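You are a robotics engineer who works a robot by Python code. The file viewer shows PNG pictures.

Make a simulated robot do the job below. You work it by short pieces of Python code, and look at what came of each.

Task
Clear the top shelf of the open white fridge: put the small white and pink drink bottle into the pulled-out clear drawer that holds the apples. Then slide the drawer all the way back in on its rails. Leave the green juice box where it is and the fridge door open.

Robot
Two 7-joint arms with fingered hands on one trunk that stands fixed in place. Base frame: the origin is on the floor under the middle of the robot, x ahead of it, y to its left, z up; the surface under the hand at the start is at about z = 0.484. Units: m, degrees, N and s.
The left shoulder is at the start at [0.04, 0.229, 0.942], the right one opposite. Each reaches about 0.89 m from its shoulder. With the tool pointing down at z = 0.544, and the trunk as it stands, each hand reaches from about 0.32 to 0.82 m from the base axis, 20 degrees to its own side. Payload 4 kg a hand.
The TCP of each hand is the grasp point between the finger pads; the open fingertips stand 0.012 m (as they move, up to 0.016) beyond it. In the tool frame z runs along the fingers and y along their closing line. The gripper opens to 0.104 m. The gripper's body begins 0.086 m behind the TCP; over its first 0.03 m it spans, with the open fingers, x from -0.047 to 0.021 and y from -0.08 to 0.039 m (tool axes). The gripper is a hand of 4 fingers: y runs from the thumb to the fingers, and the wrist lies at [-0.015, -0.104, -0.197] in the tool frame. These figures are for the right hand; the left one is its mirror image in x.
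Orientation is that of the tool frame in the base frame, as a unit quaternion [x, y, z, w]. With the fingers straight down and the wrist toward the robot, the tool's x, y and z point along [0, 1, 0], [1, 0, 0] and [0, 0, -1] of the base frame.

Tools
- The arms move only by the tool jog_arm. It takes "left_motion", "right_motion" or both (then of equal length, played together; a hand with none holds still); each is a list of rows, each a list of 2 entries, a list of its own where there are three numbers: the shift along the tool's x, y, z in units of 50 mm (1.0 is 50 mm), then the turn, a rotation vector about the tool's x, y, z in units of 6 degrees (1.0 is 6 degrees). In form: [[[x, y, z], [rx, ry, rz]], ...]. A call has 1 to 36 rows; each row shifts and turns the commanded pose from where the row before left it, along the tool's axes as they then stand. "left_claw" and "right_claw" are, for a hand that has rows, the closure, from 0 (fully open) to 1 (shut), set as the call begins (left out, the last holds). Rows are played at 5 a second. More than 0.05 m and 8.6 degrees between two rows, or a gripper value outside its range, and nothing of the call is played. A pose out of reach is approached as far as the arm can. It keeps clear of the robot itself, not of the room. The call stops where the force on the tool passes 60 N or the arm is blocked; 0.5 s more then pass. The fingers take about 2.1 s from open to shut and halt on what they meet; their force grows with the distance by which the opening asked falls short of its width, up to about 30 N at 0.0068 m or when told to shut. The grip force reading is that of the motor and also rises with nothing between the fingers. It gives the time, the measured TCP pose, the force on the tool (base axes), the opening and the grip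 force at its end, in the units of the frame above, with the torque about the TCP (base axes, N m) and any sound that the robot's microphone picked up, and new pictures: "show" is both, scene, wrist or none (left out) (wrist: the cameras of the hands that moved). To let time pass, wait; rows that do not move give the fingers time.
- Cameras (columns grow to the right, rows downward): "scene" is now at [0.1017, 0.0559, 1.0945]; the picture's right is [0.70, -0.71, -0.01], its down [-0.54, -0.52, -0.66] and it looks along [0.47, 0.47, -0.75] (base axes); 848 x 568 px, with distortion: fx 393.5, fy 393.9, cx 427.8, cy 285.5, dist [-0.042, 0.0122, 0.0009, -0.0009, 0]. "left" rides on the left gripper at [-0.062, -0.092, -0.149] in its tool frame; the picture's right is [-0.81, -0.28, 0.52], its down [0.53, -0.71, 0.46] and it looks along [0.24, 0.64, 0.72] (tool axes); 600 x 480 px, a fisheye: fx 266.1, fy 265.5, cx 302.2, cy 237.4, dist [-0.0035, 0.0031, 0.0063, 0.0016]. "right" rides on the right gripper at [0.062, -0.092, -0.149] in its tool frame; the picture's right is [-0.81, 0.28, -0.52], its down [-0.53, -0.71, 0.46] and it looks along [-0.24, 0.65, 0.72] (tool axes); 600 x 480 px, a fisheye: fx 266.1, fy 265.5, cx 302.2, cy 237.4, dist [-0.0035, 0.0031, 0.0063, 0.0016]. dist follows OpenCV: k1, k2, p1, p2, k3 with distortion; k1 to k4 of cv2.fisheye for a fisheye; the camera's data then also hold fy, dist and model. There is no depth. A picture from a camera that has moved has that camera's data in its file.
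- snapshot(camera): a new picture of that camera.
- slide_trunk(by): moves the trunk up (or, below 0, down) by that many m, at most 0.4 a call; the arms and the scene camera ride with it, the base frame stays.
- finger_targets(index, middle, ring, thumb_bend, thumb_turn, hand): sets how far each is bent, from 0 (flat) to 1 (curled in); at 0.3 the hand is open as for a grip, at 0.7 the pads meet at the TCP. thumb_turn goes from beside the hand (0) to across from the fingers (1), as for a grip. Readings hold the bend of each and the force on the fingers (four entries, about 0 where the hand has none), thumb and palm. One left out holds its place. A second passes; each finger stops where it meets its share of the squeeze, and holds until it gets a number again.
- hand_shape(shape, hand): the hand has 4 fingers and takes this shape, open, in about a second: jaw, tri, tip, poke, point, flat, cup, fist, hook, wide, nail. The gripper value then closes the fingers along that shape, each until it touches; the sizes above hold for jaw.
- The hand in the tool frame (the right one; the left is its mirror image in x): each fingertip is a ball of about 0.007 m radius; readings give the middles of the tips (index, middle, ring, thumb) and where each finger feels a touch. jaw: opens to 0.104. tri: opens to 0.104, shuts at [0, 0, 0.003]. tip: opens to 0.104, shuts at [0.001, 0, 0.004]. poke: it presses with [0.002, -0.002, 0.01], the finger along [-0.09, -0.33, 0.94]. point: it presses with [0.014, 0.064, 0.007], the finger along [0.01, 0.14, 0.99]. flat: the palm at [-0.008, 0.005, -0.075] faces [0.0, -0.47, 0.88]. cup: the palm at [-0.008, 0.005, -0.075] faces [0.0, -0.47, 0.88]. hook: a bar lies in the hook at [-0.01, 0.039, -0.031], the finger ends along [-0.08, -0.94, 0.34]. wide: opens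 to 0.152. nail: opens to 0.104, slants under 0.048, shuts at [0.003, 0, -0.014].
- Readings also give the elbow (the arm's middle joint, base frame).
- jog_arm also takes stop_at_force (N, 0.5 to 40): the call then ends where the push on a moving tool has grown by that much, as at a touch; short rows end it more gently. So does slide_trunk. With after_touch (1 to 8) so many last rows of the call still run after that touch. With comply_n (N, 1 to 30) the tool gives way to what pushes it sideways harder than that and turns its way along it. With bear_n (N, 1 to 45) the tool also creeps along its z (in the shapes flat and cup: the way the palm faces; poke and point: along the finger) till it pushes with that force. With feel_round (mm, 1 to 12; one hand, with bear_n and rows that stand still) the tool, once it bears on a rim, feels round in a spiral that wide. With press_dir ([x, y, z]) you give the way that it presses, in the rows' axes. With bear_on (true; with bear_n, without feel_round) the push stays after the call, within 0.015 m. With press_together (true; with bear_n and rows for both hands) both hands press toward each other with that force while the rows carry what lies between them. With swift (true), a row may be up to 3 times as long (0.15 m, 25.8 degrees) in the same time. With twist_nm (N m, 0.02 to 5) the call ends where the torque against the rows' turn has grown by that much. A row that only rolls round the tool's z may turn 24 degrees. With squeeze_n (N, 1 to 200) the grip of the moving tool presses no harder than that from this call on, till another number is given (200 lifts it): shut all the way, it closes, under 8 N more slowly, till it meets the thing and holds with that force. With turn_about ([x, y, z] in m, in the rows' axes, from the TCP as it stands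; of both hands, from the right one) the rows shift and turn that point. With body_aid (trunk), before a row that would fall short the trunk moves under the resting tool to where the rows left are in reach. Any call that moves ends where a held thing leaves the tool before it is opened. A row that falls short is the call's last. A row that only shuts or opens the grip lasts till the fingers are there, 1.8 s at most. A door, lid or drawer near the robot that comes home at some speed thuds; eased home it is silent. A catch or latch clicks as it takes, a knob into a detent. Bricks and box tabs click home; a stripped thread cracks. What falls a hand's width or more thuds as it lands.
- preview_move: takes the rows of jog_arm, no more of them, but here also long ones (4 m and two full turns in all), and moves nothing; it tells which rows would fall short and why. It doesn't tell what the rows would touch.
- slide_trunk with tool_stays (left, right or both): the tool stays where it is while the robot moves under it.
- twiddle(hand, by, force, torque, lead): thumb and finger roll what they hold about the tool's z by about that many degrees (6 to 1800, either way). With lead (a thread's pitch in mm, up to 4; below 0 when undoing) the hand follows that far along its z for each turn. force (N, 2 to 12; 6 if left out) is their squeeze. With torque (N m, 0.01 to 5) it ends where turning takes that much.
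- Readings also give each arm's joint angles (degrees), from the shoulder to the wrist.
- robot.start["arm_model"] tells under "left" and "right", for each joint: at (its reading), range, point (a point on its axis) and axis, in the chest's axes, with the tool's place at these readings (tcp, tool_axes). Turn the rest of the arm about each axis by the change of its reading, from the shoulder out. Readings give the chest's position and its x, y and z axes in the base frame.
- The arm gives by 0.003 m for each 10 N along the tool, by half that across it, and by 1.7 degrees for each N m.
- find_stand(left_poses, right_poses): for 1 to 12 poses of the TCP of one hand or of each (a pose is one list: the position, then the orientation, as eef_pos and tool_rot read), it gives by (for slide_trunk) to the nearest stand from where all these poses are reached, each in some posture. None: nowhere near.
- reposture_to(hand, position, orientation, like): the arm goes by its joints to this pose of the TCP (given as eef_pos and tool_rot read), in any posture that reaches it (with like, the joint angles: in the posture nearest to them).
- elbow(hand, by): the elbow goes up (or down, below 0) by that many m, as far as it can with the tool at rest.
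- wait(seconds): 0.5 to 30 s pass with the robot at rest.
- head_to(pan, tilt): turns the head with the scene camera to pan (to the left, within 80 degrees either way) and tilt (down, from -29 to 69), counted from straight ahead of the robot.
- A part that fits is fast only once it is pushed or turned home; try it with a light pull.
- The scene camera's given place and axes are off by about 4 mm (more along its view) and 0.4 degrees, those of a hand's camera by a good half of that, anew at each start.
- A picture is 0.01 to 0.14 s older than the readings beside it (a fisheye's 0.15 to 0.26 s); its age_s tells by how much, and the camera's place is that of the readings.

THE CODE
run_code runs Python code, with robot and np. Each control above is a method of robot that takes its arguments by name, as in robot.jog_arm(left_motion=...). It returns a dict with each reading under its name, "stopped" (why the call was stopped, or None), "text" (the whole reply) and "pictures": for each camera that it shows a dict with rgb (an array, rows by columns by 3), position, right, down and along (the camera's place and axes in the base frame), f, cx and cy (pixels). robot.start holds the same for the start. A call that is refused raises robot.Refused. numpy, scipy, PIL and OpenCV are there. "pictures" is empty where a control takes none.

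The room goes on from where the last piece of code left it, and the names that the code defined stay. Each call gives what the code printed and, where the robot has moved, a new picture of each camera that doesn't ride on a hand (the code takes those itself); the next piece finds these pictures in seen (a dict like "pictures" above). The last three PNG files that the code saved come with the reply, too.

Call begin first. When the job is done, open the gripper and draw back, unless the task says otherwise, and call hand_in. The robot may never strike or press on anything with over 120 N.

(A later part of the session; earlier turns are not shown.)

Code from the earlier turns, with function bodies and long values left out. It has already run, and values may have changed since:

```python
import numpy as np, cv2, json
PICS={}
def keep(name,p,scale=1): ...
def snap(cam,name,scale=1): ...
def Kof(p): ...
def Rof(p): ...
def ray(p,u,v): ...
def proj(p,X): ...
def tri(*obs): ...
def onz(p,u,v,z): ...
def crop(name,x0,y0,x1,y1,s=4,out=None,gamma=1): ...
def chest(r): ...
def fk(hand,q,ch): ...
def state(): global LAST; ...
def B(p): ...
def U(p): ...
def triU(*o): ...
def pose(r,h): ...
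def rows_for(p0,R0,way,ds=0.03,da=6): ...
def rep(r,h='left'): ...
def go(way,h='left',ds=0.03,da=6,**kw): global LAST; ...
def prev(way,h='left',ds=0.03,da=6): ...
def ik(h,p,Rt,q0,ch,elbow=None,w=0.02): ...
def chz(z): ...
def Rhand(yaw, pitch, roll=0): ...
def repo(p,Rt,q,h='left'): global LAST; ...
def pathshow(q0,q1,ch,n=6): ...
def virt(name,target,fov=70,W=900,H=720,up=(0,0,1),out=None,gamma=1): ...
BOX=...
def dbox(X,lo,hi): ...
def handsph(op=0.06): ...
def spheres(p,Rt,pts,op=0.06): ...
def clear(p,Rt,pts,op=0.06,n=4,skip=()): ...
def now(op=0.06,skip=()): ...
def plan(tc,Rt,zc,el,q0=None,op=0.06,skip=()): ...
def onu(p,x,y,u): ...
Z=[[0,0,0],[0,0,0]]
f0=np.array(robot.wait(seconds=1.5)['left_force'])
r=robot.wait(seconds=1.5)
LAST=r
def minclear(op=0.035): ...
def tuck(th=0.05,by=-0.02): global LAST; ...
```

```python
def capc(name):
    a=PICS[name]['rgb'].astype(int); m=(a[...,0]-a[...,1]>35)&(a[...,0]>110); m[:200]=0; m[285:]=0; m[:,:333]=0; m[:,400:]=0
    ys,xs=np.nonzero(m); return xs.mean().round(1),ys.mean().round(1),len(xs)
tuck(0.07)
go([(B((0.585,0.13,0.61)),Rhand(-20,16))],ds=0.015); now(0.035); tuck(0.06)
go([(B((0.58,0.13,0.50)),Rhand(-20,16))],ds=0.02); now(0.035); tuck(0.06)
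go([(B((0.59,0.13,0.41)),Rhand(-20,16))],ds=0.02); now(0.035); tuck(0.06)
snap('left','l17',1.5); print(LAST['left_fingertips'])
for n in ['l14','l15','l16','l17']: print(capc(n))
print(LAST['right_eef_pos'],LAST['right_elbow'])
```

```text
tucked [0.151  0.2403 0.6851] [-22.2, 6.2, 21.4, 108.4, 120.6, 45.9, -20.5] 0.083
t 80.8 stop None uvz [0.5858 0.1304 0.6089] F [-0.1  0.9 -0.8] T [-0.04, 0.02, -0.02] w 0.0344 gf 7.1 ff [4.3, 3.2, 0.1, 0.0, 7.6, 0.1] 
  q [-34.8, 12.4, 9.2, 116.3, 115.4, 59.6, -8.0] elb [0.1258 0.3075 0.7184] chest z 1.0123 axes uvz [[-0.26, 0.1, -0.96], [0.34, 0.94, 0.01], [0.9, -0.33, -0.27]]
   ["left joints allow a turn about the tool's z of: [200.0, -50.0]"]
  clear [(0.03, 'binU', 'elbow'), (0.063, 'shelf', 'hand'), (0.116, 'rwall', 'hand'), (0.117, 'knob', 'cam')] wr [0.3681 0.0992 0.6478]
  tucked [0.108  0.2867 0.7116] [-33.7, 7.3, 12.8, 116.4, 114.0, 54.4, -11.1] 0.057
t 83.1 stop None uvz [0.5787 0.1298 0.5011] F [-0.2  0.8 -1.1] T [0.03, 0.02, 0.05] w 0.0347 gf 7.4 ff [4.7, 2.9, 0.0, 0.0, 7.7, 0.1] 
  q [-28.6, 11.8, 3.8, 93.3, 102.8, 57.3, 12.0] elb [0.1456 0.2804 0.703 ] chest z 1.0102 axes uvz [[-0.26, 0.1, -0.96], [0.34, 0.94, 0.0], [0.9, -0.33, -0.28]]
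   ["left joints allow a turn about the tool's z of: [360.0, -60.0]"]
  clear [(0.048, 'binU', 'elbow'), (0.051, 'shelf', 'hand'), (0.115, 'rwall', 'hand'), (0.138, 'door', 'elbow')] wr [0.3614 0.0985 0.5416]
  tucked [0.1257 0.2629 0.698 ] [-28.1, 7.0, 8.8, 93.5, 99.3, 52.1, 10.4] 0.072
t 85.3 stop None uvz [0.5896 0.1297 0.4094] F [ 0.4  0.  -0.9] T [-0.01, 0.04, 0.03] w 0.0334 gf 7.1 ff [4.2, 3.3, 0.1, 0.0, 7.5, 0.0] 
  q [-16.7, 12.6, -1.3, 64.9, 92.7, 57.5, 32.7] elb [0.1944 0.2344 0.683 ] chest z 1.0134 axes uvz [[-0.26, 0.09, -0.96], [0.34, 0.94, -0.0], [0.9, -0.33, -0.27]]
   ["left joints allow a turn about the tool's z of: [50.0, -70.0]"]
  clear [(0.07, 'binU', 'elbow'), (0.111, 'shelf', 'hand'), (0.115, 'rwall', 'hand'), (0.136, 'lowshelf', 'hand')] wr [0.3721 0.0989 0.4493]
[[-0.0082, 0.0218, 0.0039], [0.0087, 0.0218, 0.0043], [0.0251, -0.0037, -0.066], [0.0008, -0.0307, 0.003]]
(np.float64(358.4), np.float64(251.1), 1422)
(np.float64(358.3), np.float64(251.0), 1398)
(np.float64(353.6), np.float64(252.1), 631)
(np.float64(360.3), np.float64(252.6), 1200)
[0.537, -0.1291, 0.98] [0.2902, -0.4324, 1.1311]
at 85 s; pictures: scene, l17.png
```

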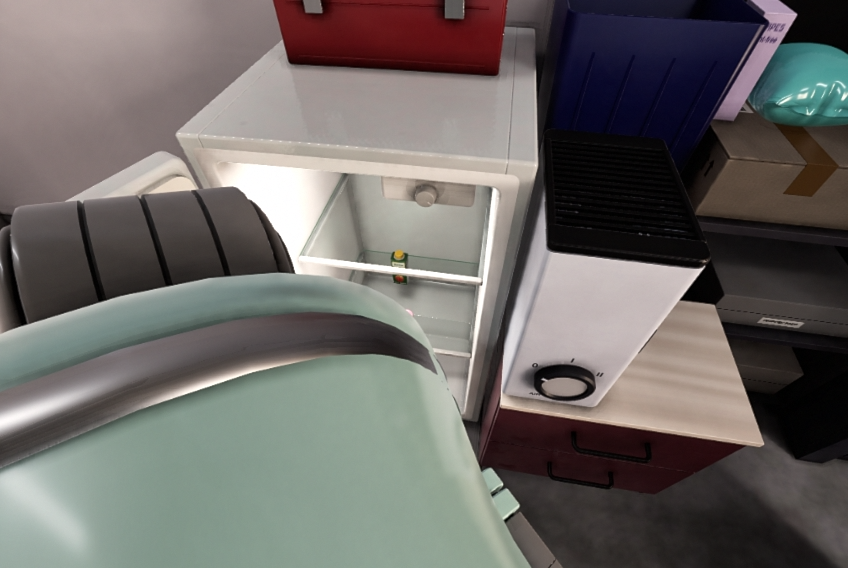

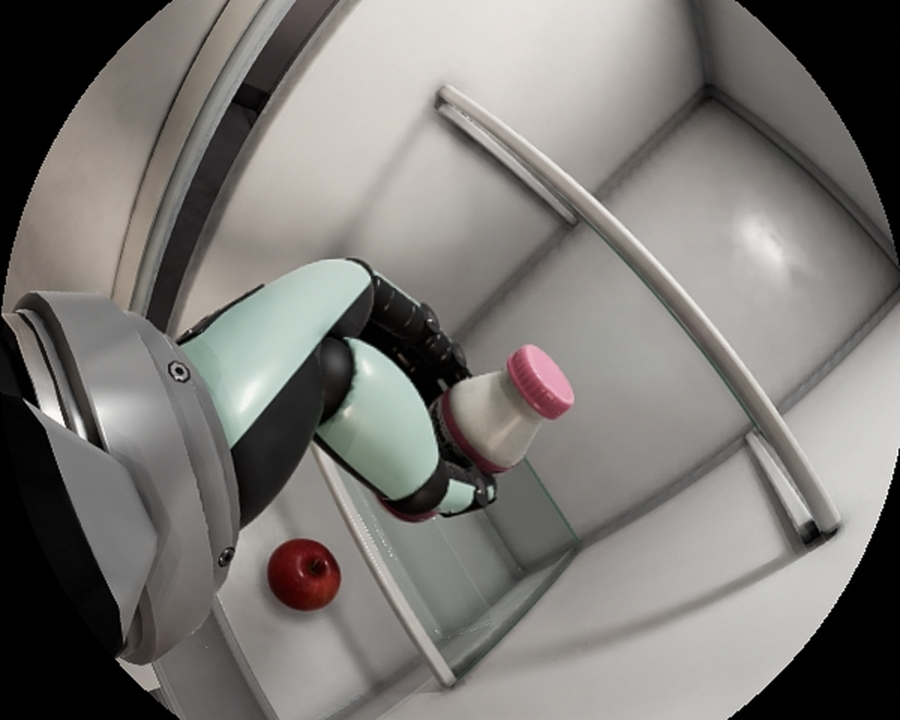

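```python
print('low FR',triU(('l17',451/1.5,682/1.5),('vl4',612,424),('wl5',607,161),('wl6',622,209),('l8',359/1.5,682/1.5)))
print('top FR',triU(('l17',834/1.5,527/1.5),('vl5',710,510),('vl6',690,541),('l8',543/1.5,648/1.5)))
print('red',triU(('l17',304/1.5,574/1.5),('l8',272/1.5,604/1.5),('wl6',422,267),('wl5',432,267),('vl4',480,415)))
LAST=robot.slide_trunk(by=-0.07); rep(LAST); now(0.035)
LAST=robot.slide_trunk(by=-0.06,tool_stays='left'); rep(LAST); now(0.035); tuck(0.07)
go([(B((0.70,0.135,0.33)),Rhand(-20,16))],ds=0.015); now(0.035)
snap('left','l18',1.5); print(LAST['left_fingertips'],capc('l18'))
```

```text
low FR (array([ 0.6625, -0.0291,  0.2226]), [0.006, 0.0016, 0.0081, 0.005, 0.0049])
top FR (array([ 0.6701, -0.0349,  0.5237]), [0.002, 0.0027, 0.002, 0.0039])
red (array([0.6286, 0.1202, 0.1527]), [0.0054, 0.0024, 0.004, 0.0078, 0.0016])
t 86.7 stop None uvz [0.5898 0.1285 0.3391] F [-0.9  0.5 -1.9] T [-0.02, 0.01, 0.0] w 0.0338 gf 7.2 ff [4.8, 2.8, 0.1, 0.1, 7.7, 0.0] 
  q [-16.8, 13.3, -2.3, 65.4, 94.1, 58.1, 32.2] elb [0.1976 0.2374 0.6133] chest z 0.9419 axes uvz [[-0.26, 0.09, -0.96], [0.34, 0.94, -0.0], [0.9, -0.33, -0.28]]
  clear [(0.074, 'lowshelf', 'hand'), (0.076, 'binU', 'elbow'), (0.114, 'rwall', 'hand'), (0.117, 'drfront', 'hand')] wr [0.3724 0.0976 0.3795]
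t 88.3 stop None uvz [0.5894 0.1283 0.339 ] F [ 0.2  0.6 -0.8] T [0.0, 0.01, -0.02] w 0.0338 gf 7.1 ff [4.8, 2.8, 0.0, 0.0, 7.7, 0.0] 
  q [-24.0, 13.0, 1.8, 83.3, 100.3, 57.1, 18.9] elb [0.1674 0.2656 0.5681] chest z 0.8845 axes uvz [[-0.26, 0.09, -0.96], [0.34, 0.94, -0.0], [0.9, -0.33, -0.28]]
  clear [(0.074, 'lowshelf', 'hand'), (0.087, 'binU', 'elbow'), (0.113, 'rwall', 'hand'), (0.117, 'drfront', 'hand')] wr [0.372  0.0974 0.3794]
t 90.2 stop None uvz [0.7019 0.1384 0.3295] F [ 0.2  0.2 -1.5] T [-0.02, -0.02, 0.01] w 0.0338 gf 7.3 ff [4.8, 2.8, 0.0, 0.0, 7.7, 0.0] 
  q [-9.8, 19.8, 3.5, 66.4, 103.6, 50.0, 20.8] elb [0.2542 0.2327 0.5564] chest z 0.881 axes uvz [[-0.26, 0.09, -0.96], [0.34, 0.94, -0.0], [0.91, -0.32, -0.27]]
   ["left joints allow a turn about the tool's z of: [60.0, -50.0]"]
  clear [(0.046, 'lowshelf', 'hand'), (0.088, 'binU', 'elbow'), (0.098, 'rwall', 'cam'), (0.113, 'shelf', 'cam')] wr [0.4846 0.1057 0.369 ]
[[-0.0082, 0.0218, 0.0039], [0.0087, 0.0218, 0.0043], [0.0251, -0.0037, -0.066], [-0.0005, -0.03, 0.0021]] (np.float64(359.2), np.float64(246.2), 1274)
at 90 s; pictures: scene, l18.png
```

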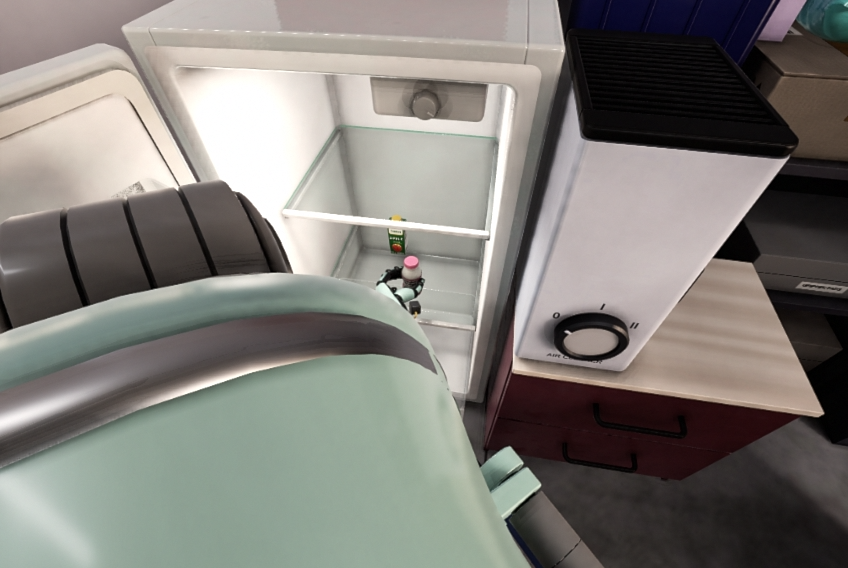

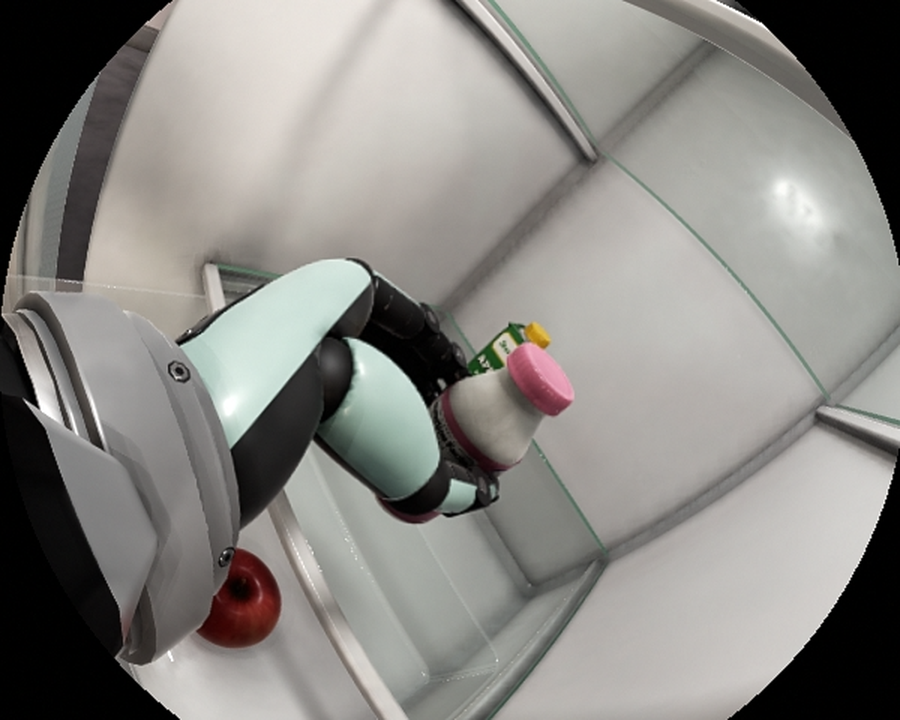

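```python
go([(B((0.708,0.138,0.312)),Rhand(-20,16))],ds=0.006,stop_at_force=3)
go([(B((0.708,0.138,0.268)),Rhand(-20,16))],ds=0.002,stop_at_force=2.5)
r=robot.wait(seconds=1); LAST=r; rep(r); print(r['left_fingertips'])
snap('left','l19',1.5)
```

```text
t 91.5 stop None uvz [0.7079 0.137  0.312 ] F [-0.5 -0.4 -1. ] T [0.03, -0.04, -0.02] w 0.0343 gf 6.9 ff [4.8, 2.6, 0.1, 0.0, 7.6, 0.1] 
  q [-6.6, 20.1, 1.8, 59.3, 100.3, 49.5, 25.9] elb [0.2691 0.2203 0.5589] chest z 0.881 axes uvz [[-0.26, 0.1, -0.96], [0.34, 0.94, 0.0], [0.9, -0.33, -0.28]]
   ["left joints allow a turn about the tool's z of: [40.0, -50.0]"]
t 96.8 stop stopped in row 23 (left hand): the force on the tool changed by as much as was asked; the commanded pose now lies on the row's line, as far along as the tool got uvz [0.7065 0.1371 0.2711] F [-0.2  0.4  0.3] T [-0.05, 0.01, 0.01] w 0.0339 gf 7.1 ff [4.9, 2.3, 0.0, 0.1, 7.4, 0.0] 
  q [1.4, 19.6, -3.2, 41.0, 92.2, 50.3, 40.3] elb [0.2968 0.1873 0.5582] chest z 0.881 axes uvz [[-0.26, 0.1, -0.96], [0.34, 0.94, 0.0], [0.9, -0.33, -0.28]]
   ["left joints allow a turn about the tool's z of: [10.0, -60.0]", "stopped in row 23 (left hand): the force on the tool changed by as much as was asked; the commanded pose now lies on the row's line, as far along as the tool got"]
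t 97.8 stop None uvz [0.7064 0.1375 0.2711] F [ 0.6 -0.4 -0.7] T [-0.05, -0.02, 0.01] w 0.0339 gf 7.1 ff [5.0, 2.2, 0.0, 0.0, 7.5, 0.1] 
  q [1.4, 19.6, -3.2, 41.0, 92.3, 50.3, 40.3] elb [0.2968 0.1873 0.5582] chest z 0.881 axes uvz [[-0.26, 0.1, -0.96], [0.34, 0.94, 0.0], [0.9, -0.33, -0.28]]
[[-0.0082, 0.0218, 0.0039], [0.0091, 0.0204, 0.0039], [0.0251, -0.0037, -0.066], [-0.0005, -0.03, 0.0021]]
at 98 s; pictures: scene, l19.png
```

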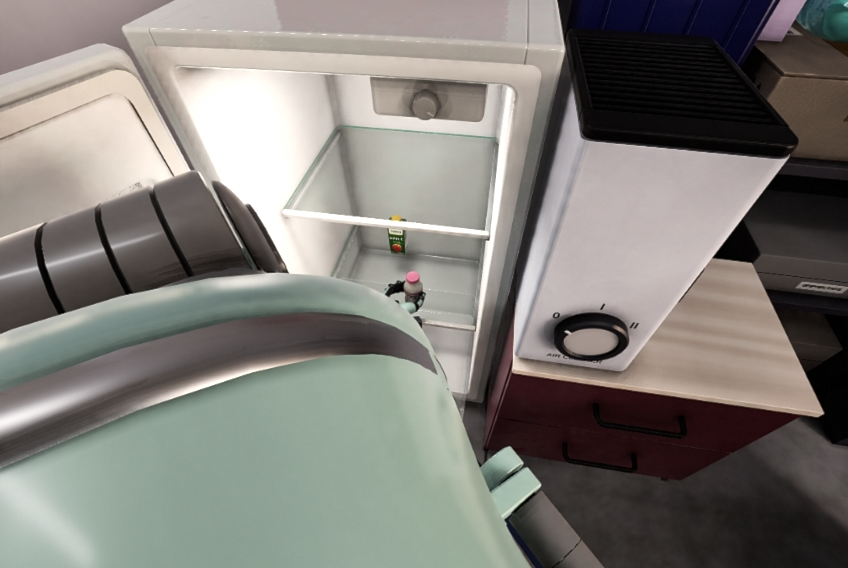

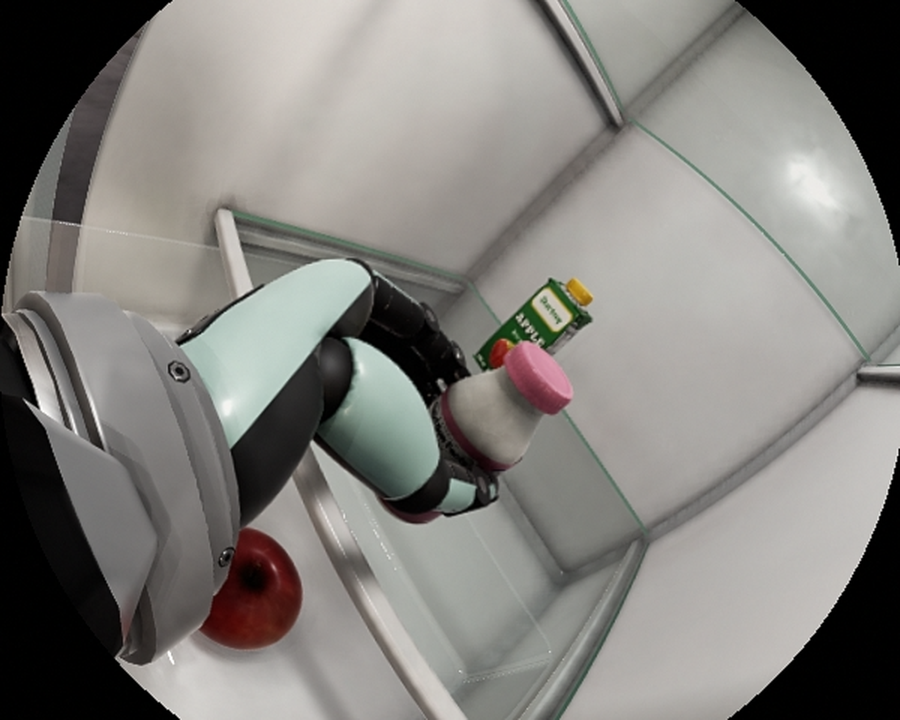

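```python
snap('scene','s11')
print('low FL',triU(('l18',209/1.5,265/1.5),('l19',222/1.5,211/1.5),('vl4',314,293),('l4',504/1.5,401/1.5)))
print('low BR',triU(('l18',606/1.5,555/1.5),('l19',646/1.5,533/1.5),('l17',579/1.5,540/1.5),('vl4',696,209)))
for n,pp in [('l19',[(222,212),(300,470),(370,600),(450,715)]),('l18',[(209,266),(285,520),(340,630),(400,715)]),('l17',[(330,470),(400,600),(451,682)])]:
    print([U(onz(n,x/1.5,y/1.5,0.221))[:2].tolist() for x,y in pp])
p,Rt=pose(LAST,'left')
go([(p+[0,0,-0.002],Rt)],ds=0.001,stop_at_force=3)
r=robot.wait(seconds=1.5); LAST=r; rep(r); print(r['left_fingertips'])
```

```text
low FL (array([0.6602, 0.3719, 0.2182]), [0.0038, 0.0004, 0.0009, 0.003])
low BR (array([ 1.0041, -0.0205,  0.2154]), [0.0005, 0.0005, 0.0023, 0.0023])
[[0.658, 0.3645], [0.6551, 0.1544], [0.6575, 0.088], [0.6601, 0.0241]]
[[0.6628, 0.3686], [0.6631, 0.1475], [0.6637, 0.0775], [0.6677, 0.0173]]
[[0.6571, 0.1944], [0.6582, 0.0615], [0.6568, -0.0258]]
t 99.1 stop stopped in row 3 (left hand): the force on the tool changed by as much as was asked; the commanded pose now lies on the row's line, as far along as the tool got uvz [0.7064 0.137  0.2709] F [0.3 0.4 0.9] T [0.02, -0.04, -0.01] w 0.0337 gf 6.8 ff [5.0, 2.5, 0.1, 0.0, 7.3, 0.0] 
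  q [1.5, 19.5, -3.2, 40.8, 92.1, 50.3, 40.4] elb [0.2993 0.1893 0.5569] chest z 0.881 axes uvz [[-0.26, 0.1, -0.96], [0.34, 0.94, 0.0], [0.9, -0.33, -0.28]]
   ["left joints allow a turn about the tool's z of: [10.0, -60.0]", "stopped in row 3 (left hand): the force on the tool changed by as much as was asked; the commanded pose now lies on the row's line, as far along as the tool got"]
t 100.6 stop None uvz [0.7065 0.1368 0.2709] F [ 0.1 -0.5  1.3] T [-0.03, -0.04, 0.01] w 0.0349 gf 7.0 ff [4.4, 2.9, 0.1, 0.0, 7.2, 0.1] 
  q [1.5, 19.5, -3.2, 40.8, 92.1, 50.3, 40.4] elb [0.2993 0.1893 0.5569] chest z 0.881 axes uvz [[-0.26, 0.1, -0.96], [0.34, 0.94, 0.0], [0.9, -0.33, -0.28]]
[[-0.0082, 0.0218, 0.0039], [0.0091, 0.0208, 0.0043], [0.0251, -0.0037, -0.066], [-0.0005, -0.03, 0.0021]]
at 101 s; pictures: scene, s11.png
```

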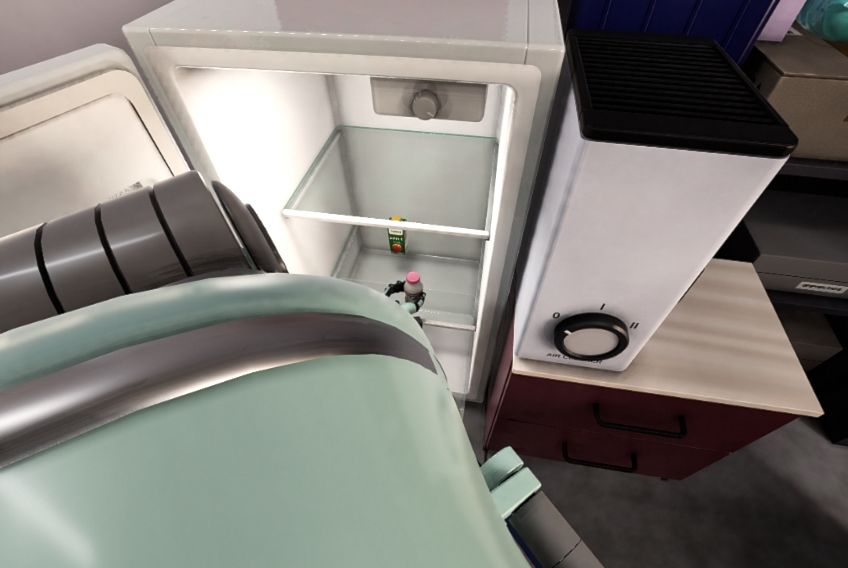

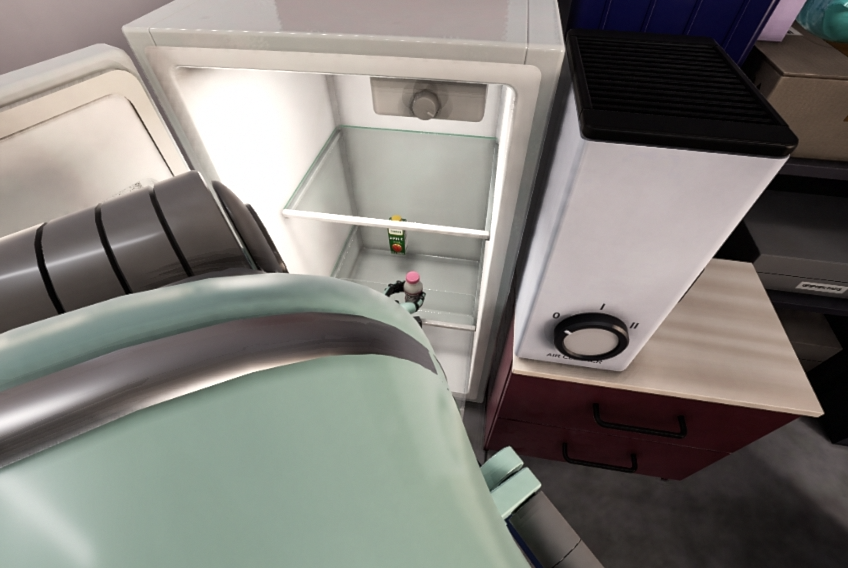

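```python
virt('l19',(0.78,-0.01,0.14),fov=50,out='wl19',W=700,H=600); virt('l18',(0.78,-0.01,0.14),fov=45,out='wl18',W=700,H=600); virt('l17',(0.78,-0.01,0.14),fov=35,out='wl17',W=700,H=600)
```

```text
at 101 s; pictures: wl19.png, wl18.png, wl17.png
```

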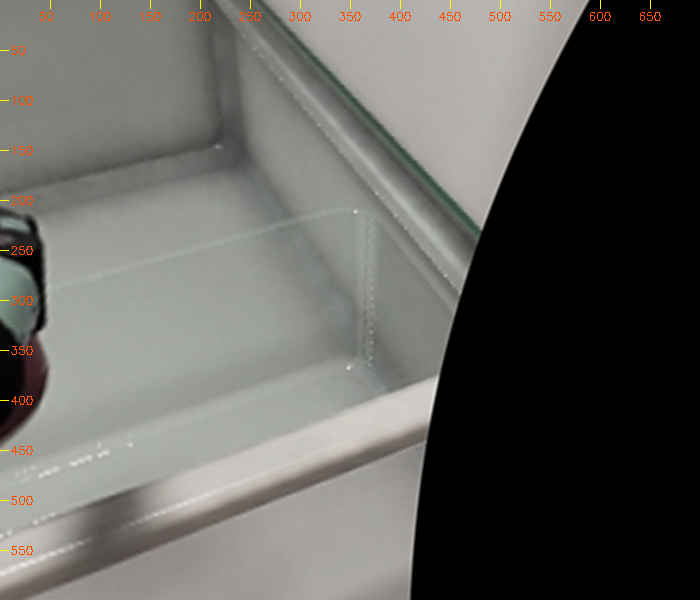

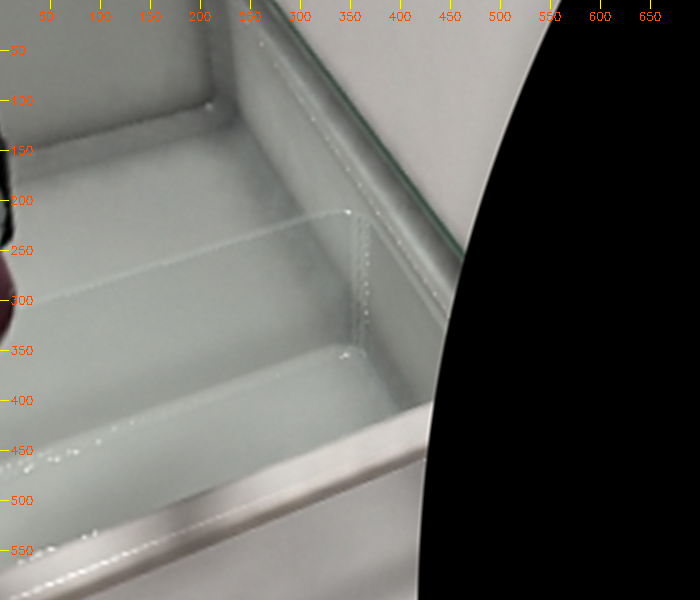

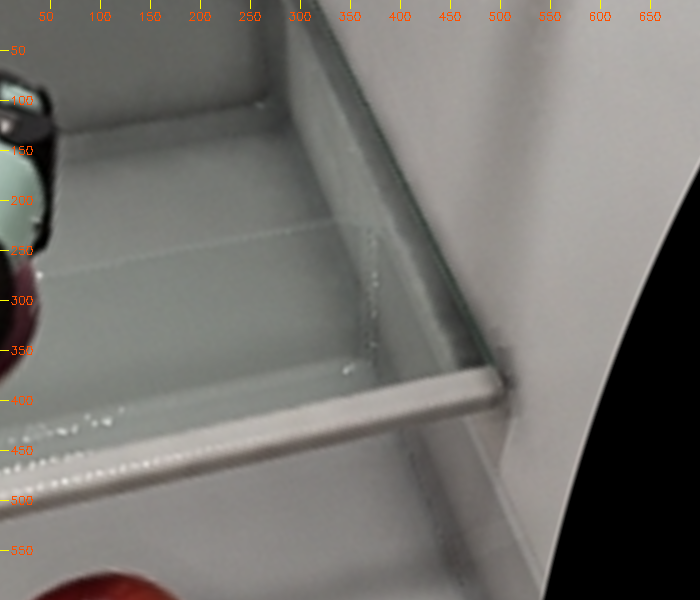

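```python
print('BR top',triU(('wl19',366,210),('wl18',362,211),('wl17',370,221)))
print('BR bot',triU(('wl19',362,360),('wl18',358,348),('wl17',366,360)))
print('BR bot+',triU(('wl19',362,360),('wl18',358,348),('wl17',366,360),('l8',373/1.5,648/1.5),('wl5',547,130),('wl6',595,164)))
print('BR top+',triU(('wl19',366,210),('wl18',362,211),('wl17',370,221),('l8',408/1.5,640/1.5),('wl5',552,66),('wl6',608,98)))
print('red',triU(('l17',304/1.5,574/1.5),('l18',232/1.5,598/1.5),('l19',245/1.5,589/1.5),('l8',272/1.5,604/1.5),('l9',206/1.5,644/1.5)))
o,d1=ray('l17',267/1.5,574/1.5);o,d2=ray('l17',342/1.5,574/1.5)
X=B(triU(('l17',304/1.5,574/1.5),('l18',232/1.5,598/1.5),('l19',245/1.5,589/1.5),('l8',272/1.5,604/1.5))[0]); print(np.linalg.norm(X-o)*np.sin(np.arccos(d1@d2)/2))
```

```text
BR top (array([ 0.7934, -0.0229,  0.1765]), [0.0009, 0.0018, 0.0019])
BR bot (array([ 0.7968, -0.0234,  0.0761]), [0.0013, 0.0013, 0.001])
BR bot+ (array([ 0.786 , -0.0195,  0.0949]), [0.0037, 0.0028, 0.0045, 0.009, 0.0123, 0.0065])
BR top+ (array([ 0.7997, -0.0228,  0.1755]), [0.0042, 0.0024, 0.0055, 0.0034, 0.0094, 0.0057])
red (array([0.6418, 0.1235, 0.1188]), [0.0017, 0.0032, 0.0014, 0.0013, 0.0027])
0.04136804703785543
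at 101 s; pictures: none, as the robot has not moved
```

```python
BOX['lowshelf']=([0.652,-0.03,0.205],[1.0,0.38,0.223])
BOX['drfront']=([0.452,-0.03,0.07],[0.468,0.37,0.185]); BOX['handle']=([0.43,0.07,0.16],[0.46,0.275,0.185]); BOX['drright']=([0.452,-0.03,0.07],[0.8,-0.018,0.185]); BOX['drfloor']=([0.452,-0.03,0.07],[0.8,0.37,0.085])
SPH={'red':([0.638,0.123,0.122],0.042),'green':([0.628,0.25,0.122],0.04)}
LAST=robot.jog_arm(left_motion=[Z]*5,left_claw=0.45); rep(LAST)
LAST=robot.jog_arm(left_motion=[Z]*5,left_claw=0.0); rep(LAST); print(LAST['left_fingertips'])
snap('left','l20',1.5)
go([(B((0.655,0.155,0.288)),Rhand(-20,16)),(B((0.62,0.165,0.32)),Rhand(-22,22))],ds=0.012); now()
r=state(); snap('left','l21',1.5)
```

```text
t 103.2 stop None uvz [0.7064 0.1369 0.2707] F [-0.1  0.1  0. ] T [0.01, 0.03, 0.01] w 0.0575 gf 0.0 ff [0.0, 0.1, 0.0, 0.0, 0.1, 0.0] 
  q [1.5, 19.5, -3.2, 40.7, 92.1, 50.3, 40.5] elb [0.2993 0.1893 0.5569] chest z 0.881 axes uvz [[-0.26, 0.1, -0.96], [0.34, 0.94, 0.0], [0.9, -0.33, -0.28]]
   ["left joints allow a turn about the tool's z of: [10.0, -60.0]"]
t 109.2 stop None uvz [0.7064 0.1369 0.2707] F [-0.6  0.7  0.3] T [0.0, -0.01, 0.02] w 0.0964 gf 0.0 ff [0.0, 0.0, 0.1, 0.0, 0.1, 0.1] 
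  q [1.5, 19.5, -3.2, 40.7, 92.1, 50.3, 40.5] elb [0.2993 0.1893 0.5569] chest z 0.881 axes uvz [[-0.26, 0.1, -0.96], [0.34, 0.94, 0.0], [0.9, -0.33, -0.28]]
   ["left joints allow a turn about the tool's z of: [10.0, -60.0]"]
[[-0.0087, 0.0574, 0.0021], [0.0093, 0.059, 0.0043], [0.0247, -0.0069, -0.0558], [0.0003, -0.0599, 0.0007]]
t 113.3 stop None uvz [0.6206 0.1636 0.3213] F [-0.7  0.6 -0.8] T [0.02, 0.03, -0.01] w 0.0964 gf 0.0 ff [0.1, 0.0, 0.0, 0.0, 0.1, 0.0] 
  q [-23.9, 16.5, 6.5, 80.8, 106.8, 48.7, 13.6] elb [0.1851 0.2802 0.5672] chest z 0.881 axes uvz [[-0.34, 0.13, -0.93], [0.37, 0.93, -0.01], [0.86, -0.35, -0.37]]
   ["left joints allow a turn about the tool's z of: [360.0, -50.0]"]
  clear [(0.064, 'lowshelf', 'hand'), (0.071, 'binU', 'elbow'), (0.121, 'door', 'elbow'), (0.124, 'lwall', 'hand')] wr [0.4068 0.1379 0.3805]
at 115 s; pictures: scene, l20.png, l21.png
```

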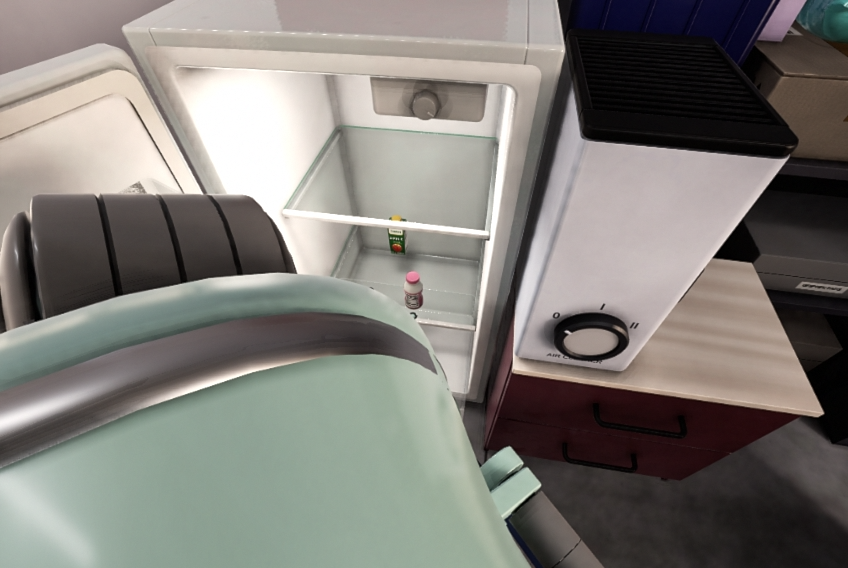

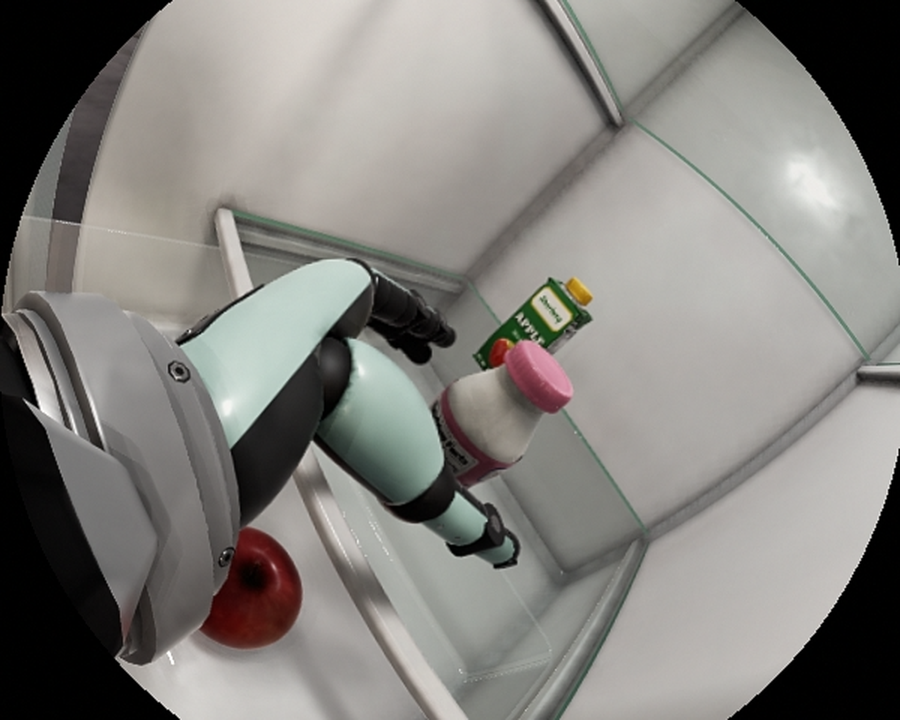

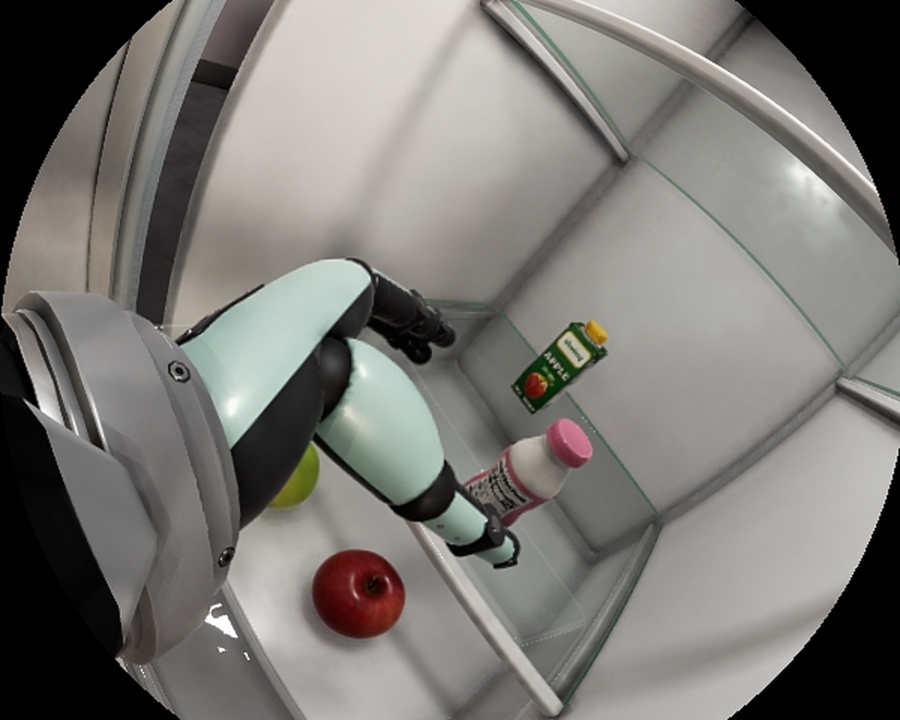

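```python
q=LAST['left_joint angles']
for tc,ya,pi in [((0.57,0.16,0.31),-30,45),((0.55,0.15,0.28),-40,65),((0.52,0.10,0.25),-40,75)]:
    q=plan(tc,Rhand(ya,pi),0.881,U(LAST['left_elbow']),q)
way=[(B((0.57,0.16,0.31)),Rhand(-30,45))]
prev(way); go(way,ds=0.02,da=5); now(); tuck(0.06)
r=state(); snap('left','l22',1.5)
way=[(B((0.55,0.15,0.28)),Rhand(-40,65))]
x=prev(way)
if 'fall short' not in x['text']:
    go(way,ds=0.02,da=5); now(); r=state(); snap('left','l23',1.5)
```

```text
(0.57, 0.16, 0.31) 0.881 [-31.  17.   9.  97. 137.  49. -30.] 0.0 el [0.16 0.31 0.58] wr [0.39 0.14 0.44] [(0.048, 'binU', 'elbow'), (0.085, 'lowshelf', 'hand'), (0.105, 'door', 'elbow'), (0.125, 'green', 'hand')]
(0.55, 0.15, 0.28) 0.881 [-29.  16.  10.  98. 155.  55. -63.] 0.0 el [0.17 0.3  0.58] wr [0.41 0.13 0.45] [(0.056, 'binU', 'elbow'), (0.072, 'lowshelf', 'hand'), (0.093, 'drfront', 'hand'), (0.097, 'handle', 'hand')]
(0.52, 0.1, 0.25) 0.881 [-21.  16.  -0.  93. 154.  68. -64.] 0.0 el [0.19 0.27 0.56] wr [0.4  0.06 0.44] [(0.055, 'drfront', 'hand'), (0.056, 'rwall', 'cam'), (0.059, 'handle', 'hand'), (0.079, 'purifier', 'cam')]
5 every row is in reach
left fingertips at the last pose, as now bent (base frame): [[0.283, 0.575, 0.314], [0.271, 0.573, 0.3], [0.237, 0.495, 0.332], [0.306, 0.459, 0.309]]
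t 118.4 stop None uvz [0.5705 0.1602 0.3089] F [ 0.6 -0.8 -0.1] T [-0.02, 0.03, -0.02] w 0.0964 gf 0.0 ff [0.0, 0.0, 0.1, 0.1, 0.0, 0.0] 
  q [-33.1, 21.8, 4.4, 97.5, 138.4, 52.3, -24.5] elb [0.1774 0.3297 0.5978] chest z 0.8811 axes uvz [[-0.62, 0.36, -0.7], [0.51, 0.86, -0.0], [0.6, -0.36, -0.71]]
   ["left joints allow a turn about the tool's z of: [230.0, -30.0]"]
  clear [(0.02, 'binU', 'elbow'), (0.078, 'door', 'elbow'), (0.083, 'lowshelf', 'hand'), (0.124, 'green', 'hand')] wr [0.3898 0.1465 0.4393]
  tucked [0.1493 0.3074 0.5834] [-32.0, 14.6, 11.3, 97.6, 137.3, 46.8, -32.5] 0.053
4 every row is in reach
left fingertips at the last pose, as now bent (base frame): [[0.287, 0.553, 0.281], [0.271, 0.552, 0.272], [0.237, 0.483, 0.319], [0.289, 0.434, 0.278]]
t 122.9 stop None uvz [0.5489 0.1495 0.2791] F [-0.7  0.8 -0.3] T [0.02, 0.0, 0.02] w 0.0964 gf 0.0 ff [0.0, 0.0, 0.0, 0.0, 0.0, 0.1] 
  q [-30.3, 22.6, 4.2, 98.2, 154.5, 57.6, -53.3] elb [0.1904 0.3241 0.5932] chest z 0.8811 axes uvz [[-0.7, 0.58, -0.43], [0.64, 0.77, 0.01], [0.33, -0.27, -0.9]]
   ["left joints allow a turn about the tool's z of: [340.0, -60.0]"]
  clear [(0.025, 'binU', 'elbow'), (0.073, 'lowshelf', 'hand'), (0.08, 'door', 'elbow'), (0.092, 'drfront', 'hand')] wr [0.4067 0.1303 0.4502]
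at 124 s; pictures: scene, l22.png, l23.png
```

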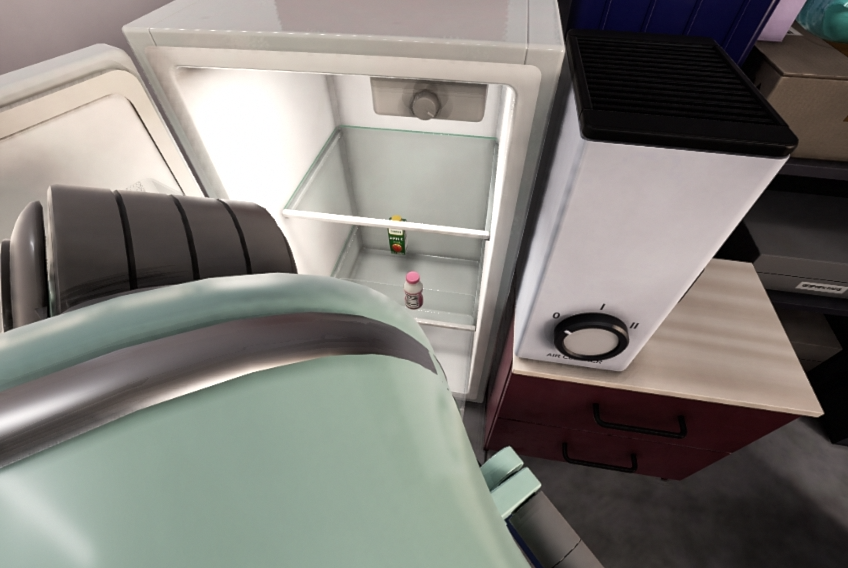

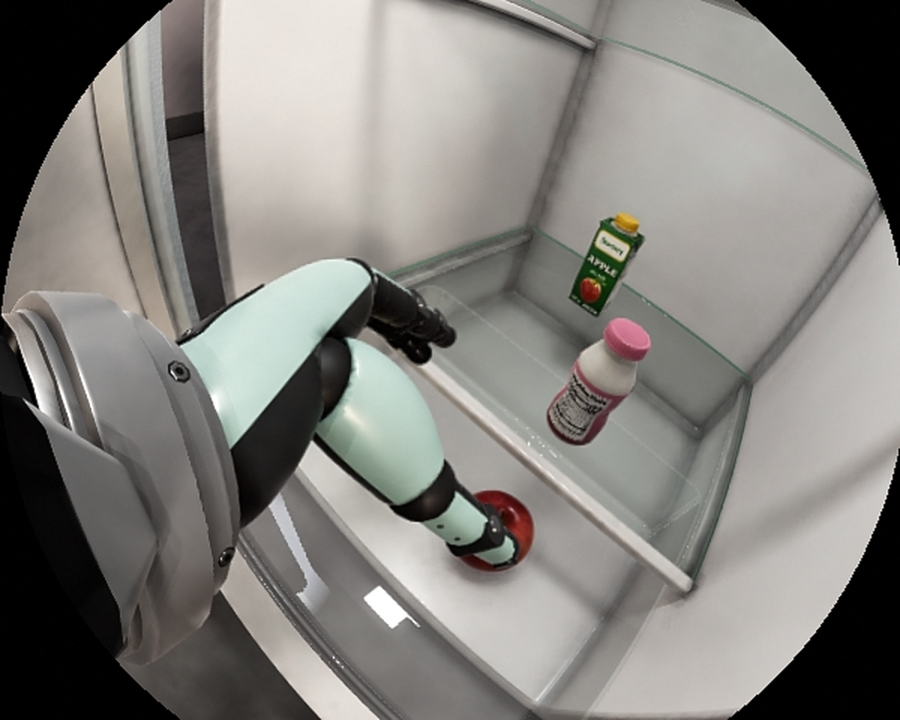

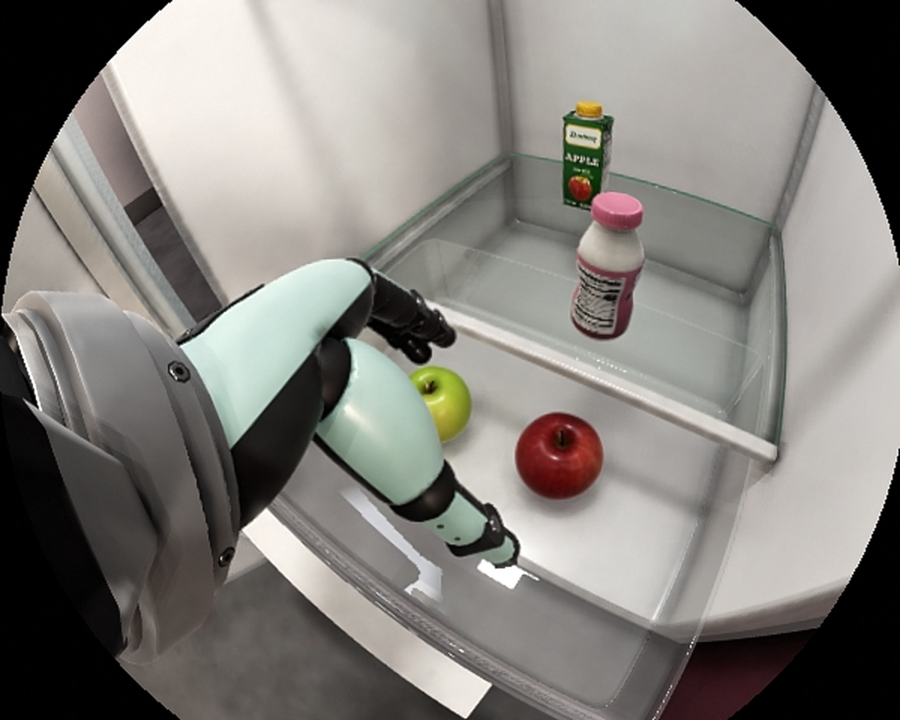

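```python
tuck(0.07,-0.03)
LAST=robot.slide_trunk(by=0.05,tool_stays='left'); rep(LAST); now(); tuck(0.07)
way=[(B((0.50,0.11,0.255)),Rhand(-42,72))]
x=prev(way)
if 'fall short' not in x['text']:
    go(way,ds=0.02,da=5); now(); r=state(); snap('left','l24',1.5)
virt('l24',(0.52,0.1,0.13),fov=80,up=(1,0,0)); virt('l23',(0.52,0.1,0.13),fov=80,up=(1,0,0))
```

```text
tucked [0.1318 0.255  0.564 ] [-26.7, 6.2, 19.7, 98.3, 152.7, 49.4, -74.2] 0.106
t 129.2 stop None uvz [0.5502 0.1486 0.279 ] F [ 0.6 -0.2  0.6] T [0.01, 0.0, 0.0] w 0.0964 gf 0.0 ff [0.1, 0.0, 0.0, 0.0, 0.0, 0.0] 
  q [-22.7, 5.0, 19.9, 86.6, 146.7, 41.9, -69.0] elb [0.1453 0.2378 0.6059] chest z 0.9281 axes uvz [[-0.7, 0.58, -0.43], [0.64, 0.77, 0.01], [0.33, -0.27, -0.9]]
  clear [(0.072, 'lowshelf', 'hand'), (0.092, 'drfront', 'hand'), (0.096, 'handle', 'hand'), (0.099, 'binU', 'elbow')] wr [0.408  0.1294 0.4501]
3 every row is in reach
left fingertips at the last pose, as now bent (base frame): [[0.281, 0.49, 0.255], [0.264, 0.49, 0.249], [0.234, 0.422, 0.301], [0.278, 0.372, 0.255]]
t 130.9 stop None uvz [0.4989 0.1104 0.2542] F [-0.2  0.2  0.3] T [-0.02, 0.03, -0.01] w 0.0964 gf 0.2 ff [0.1, 0.0, 0.0, 0.1, 0.0, 0.0] 
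  q [-23.5, 11.5, 2.5, 85.8, 145.7, 54.7, -58.7] elb [0.1635 0.2608 0.6107] chest z 0.9329 axes uvz [[-0.71, 0.64, -0.31], [0.67, 0.74, 0.0], [0.23, -0.2, -0.95]]
   ["left joints allow a turn about the tool's z of: [360.0, -70.0]"]
  clear [(0.057, 'drfront', 'hand'), (0.057, 'handle', 'hand'), (0.07, 'binU', 'elbow'), (0.09, 'rwall', 'cam')] wr [0.3735 0.0829 0.4369]
at 132 s; pictures: scene, l24.png, vl24.png, vl23.png
```

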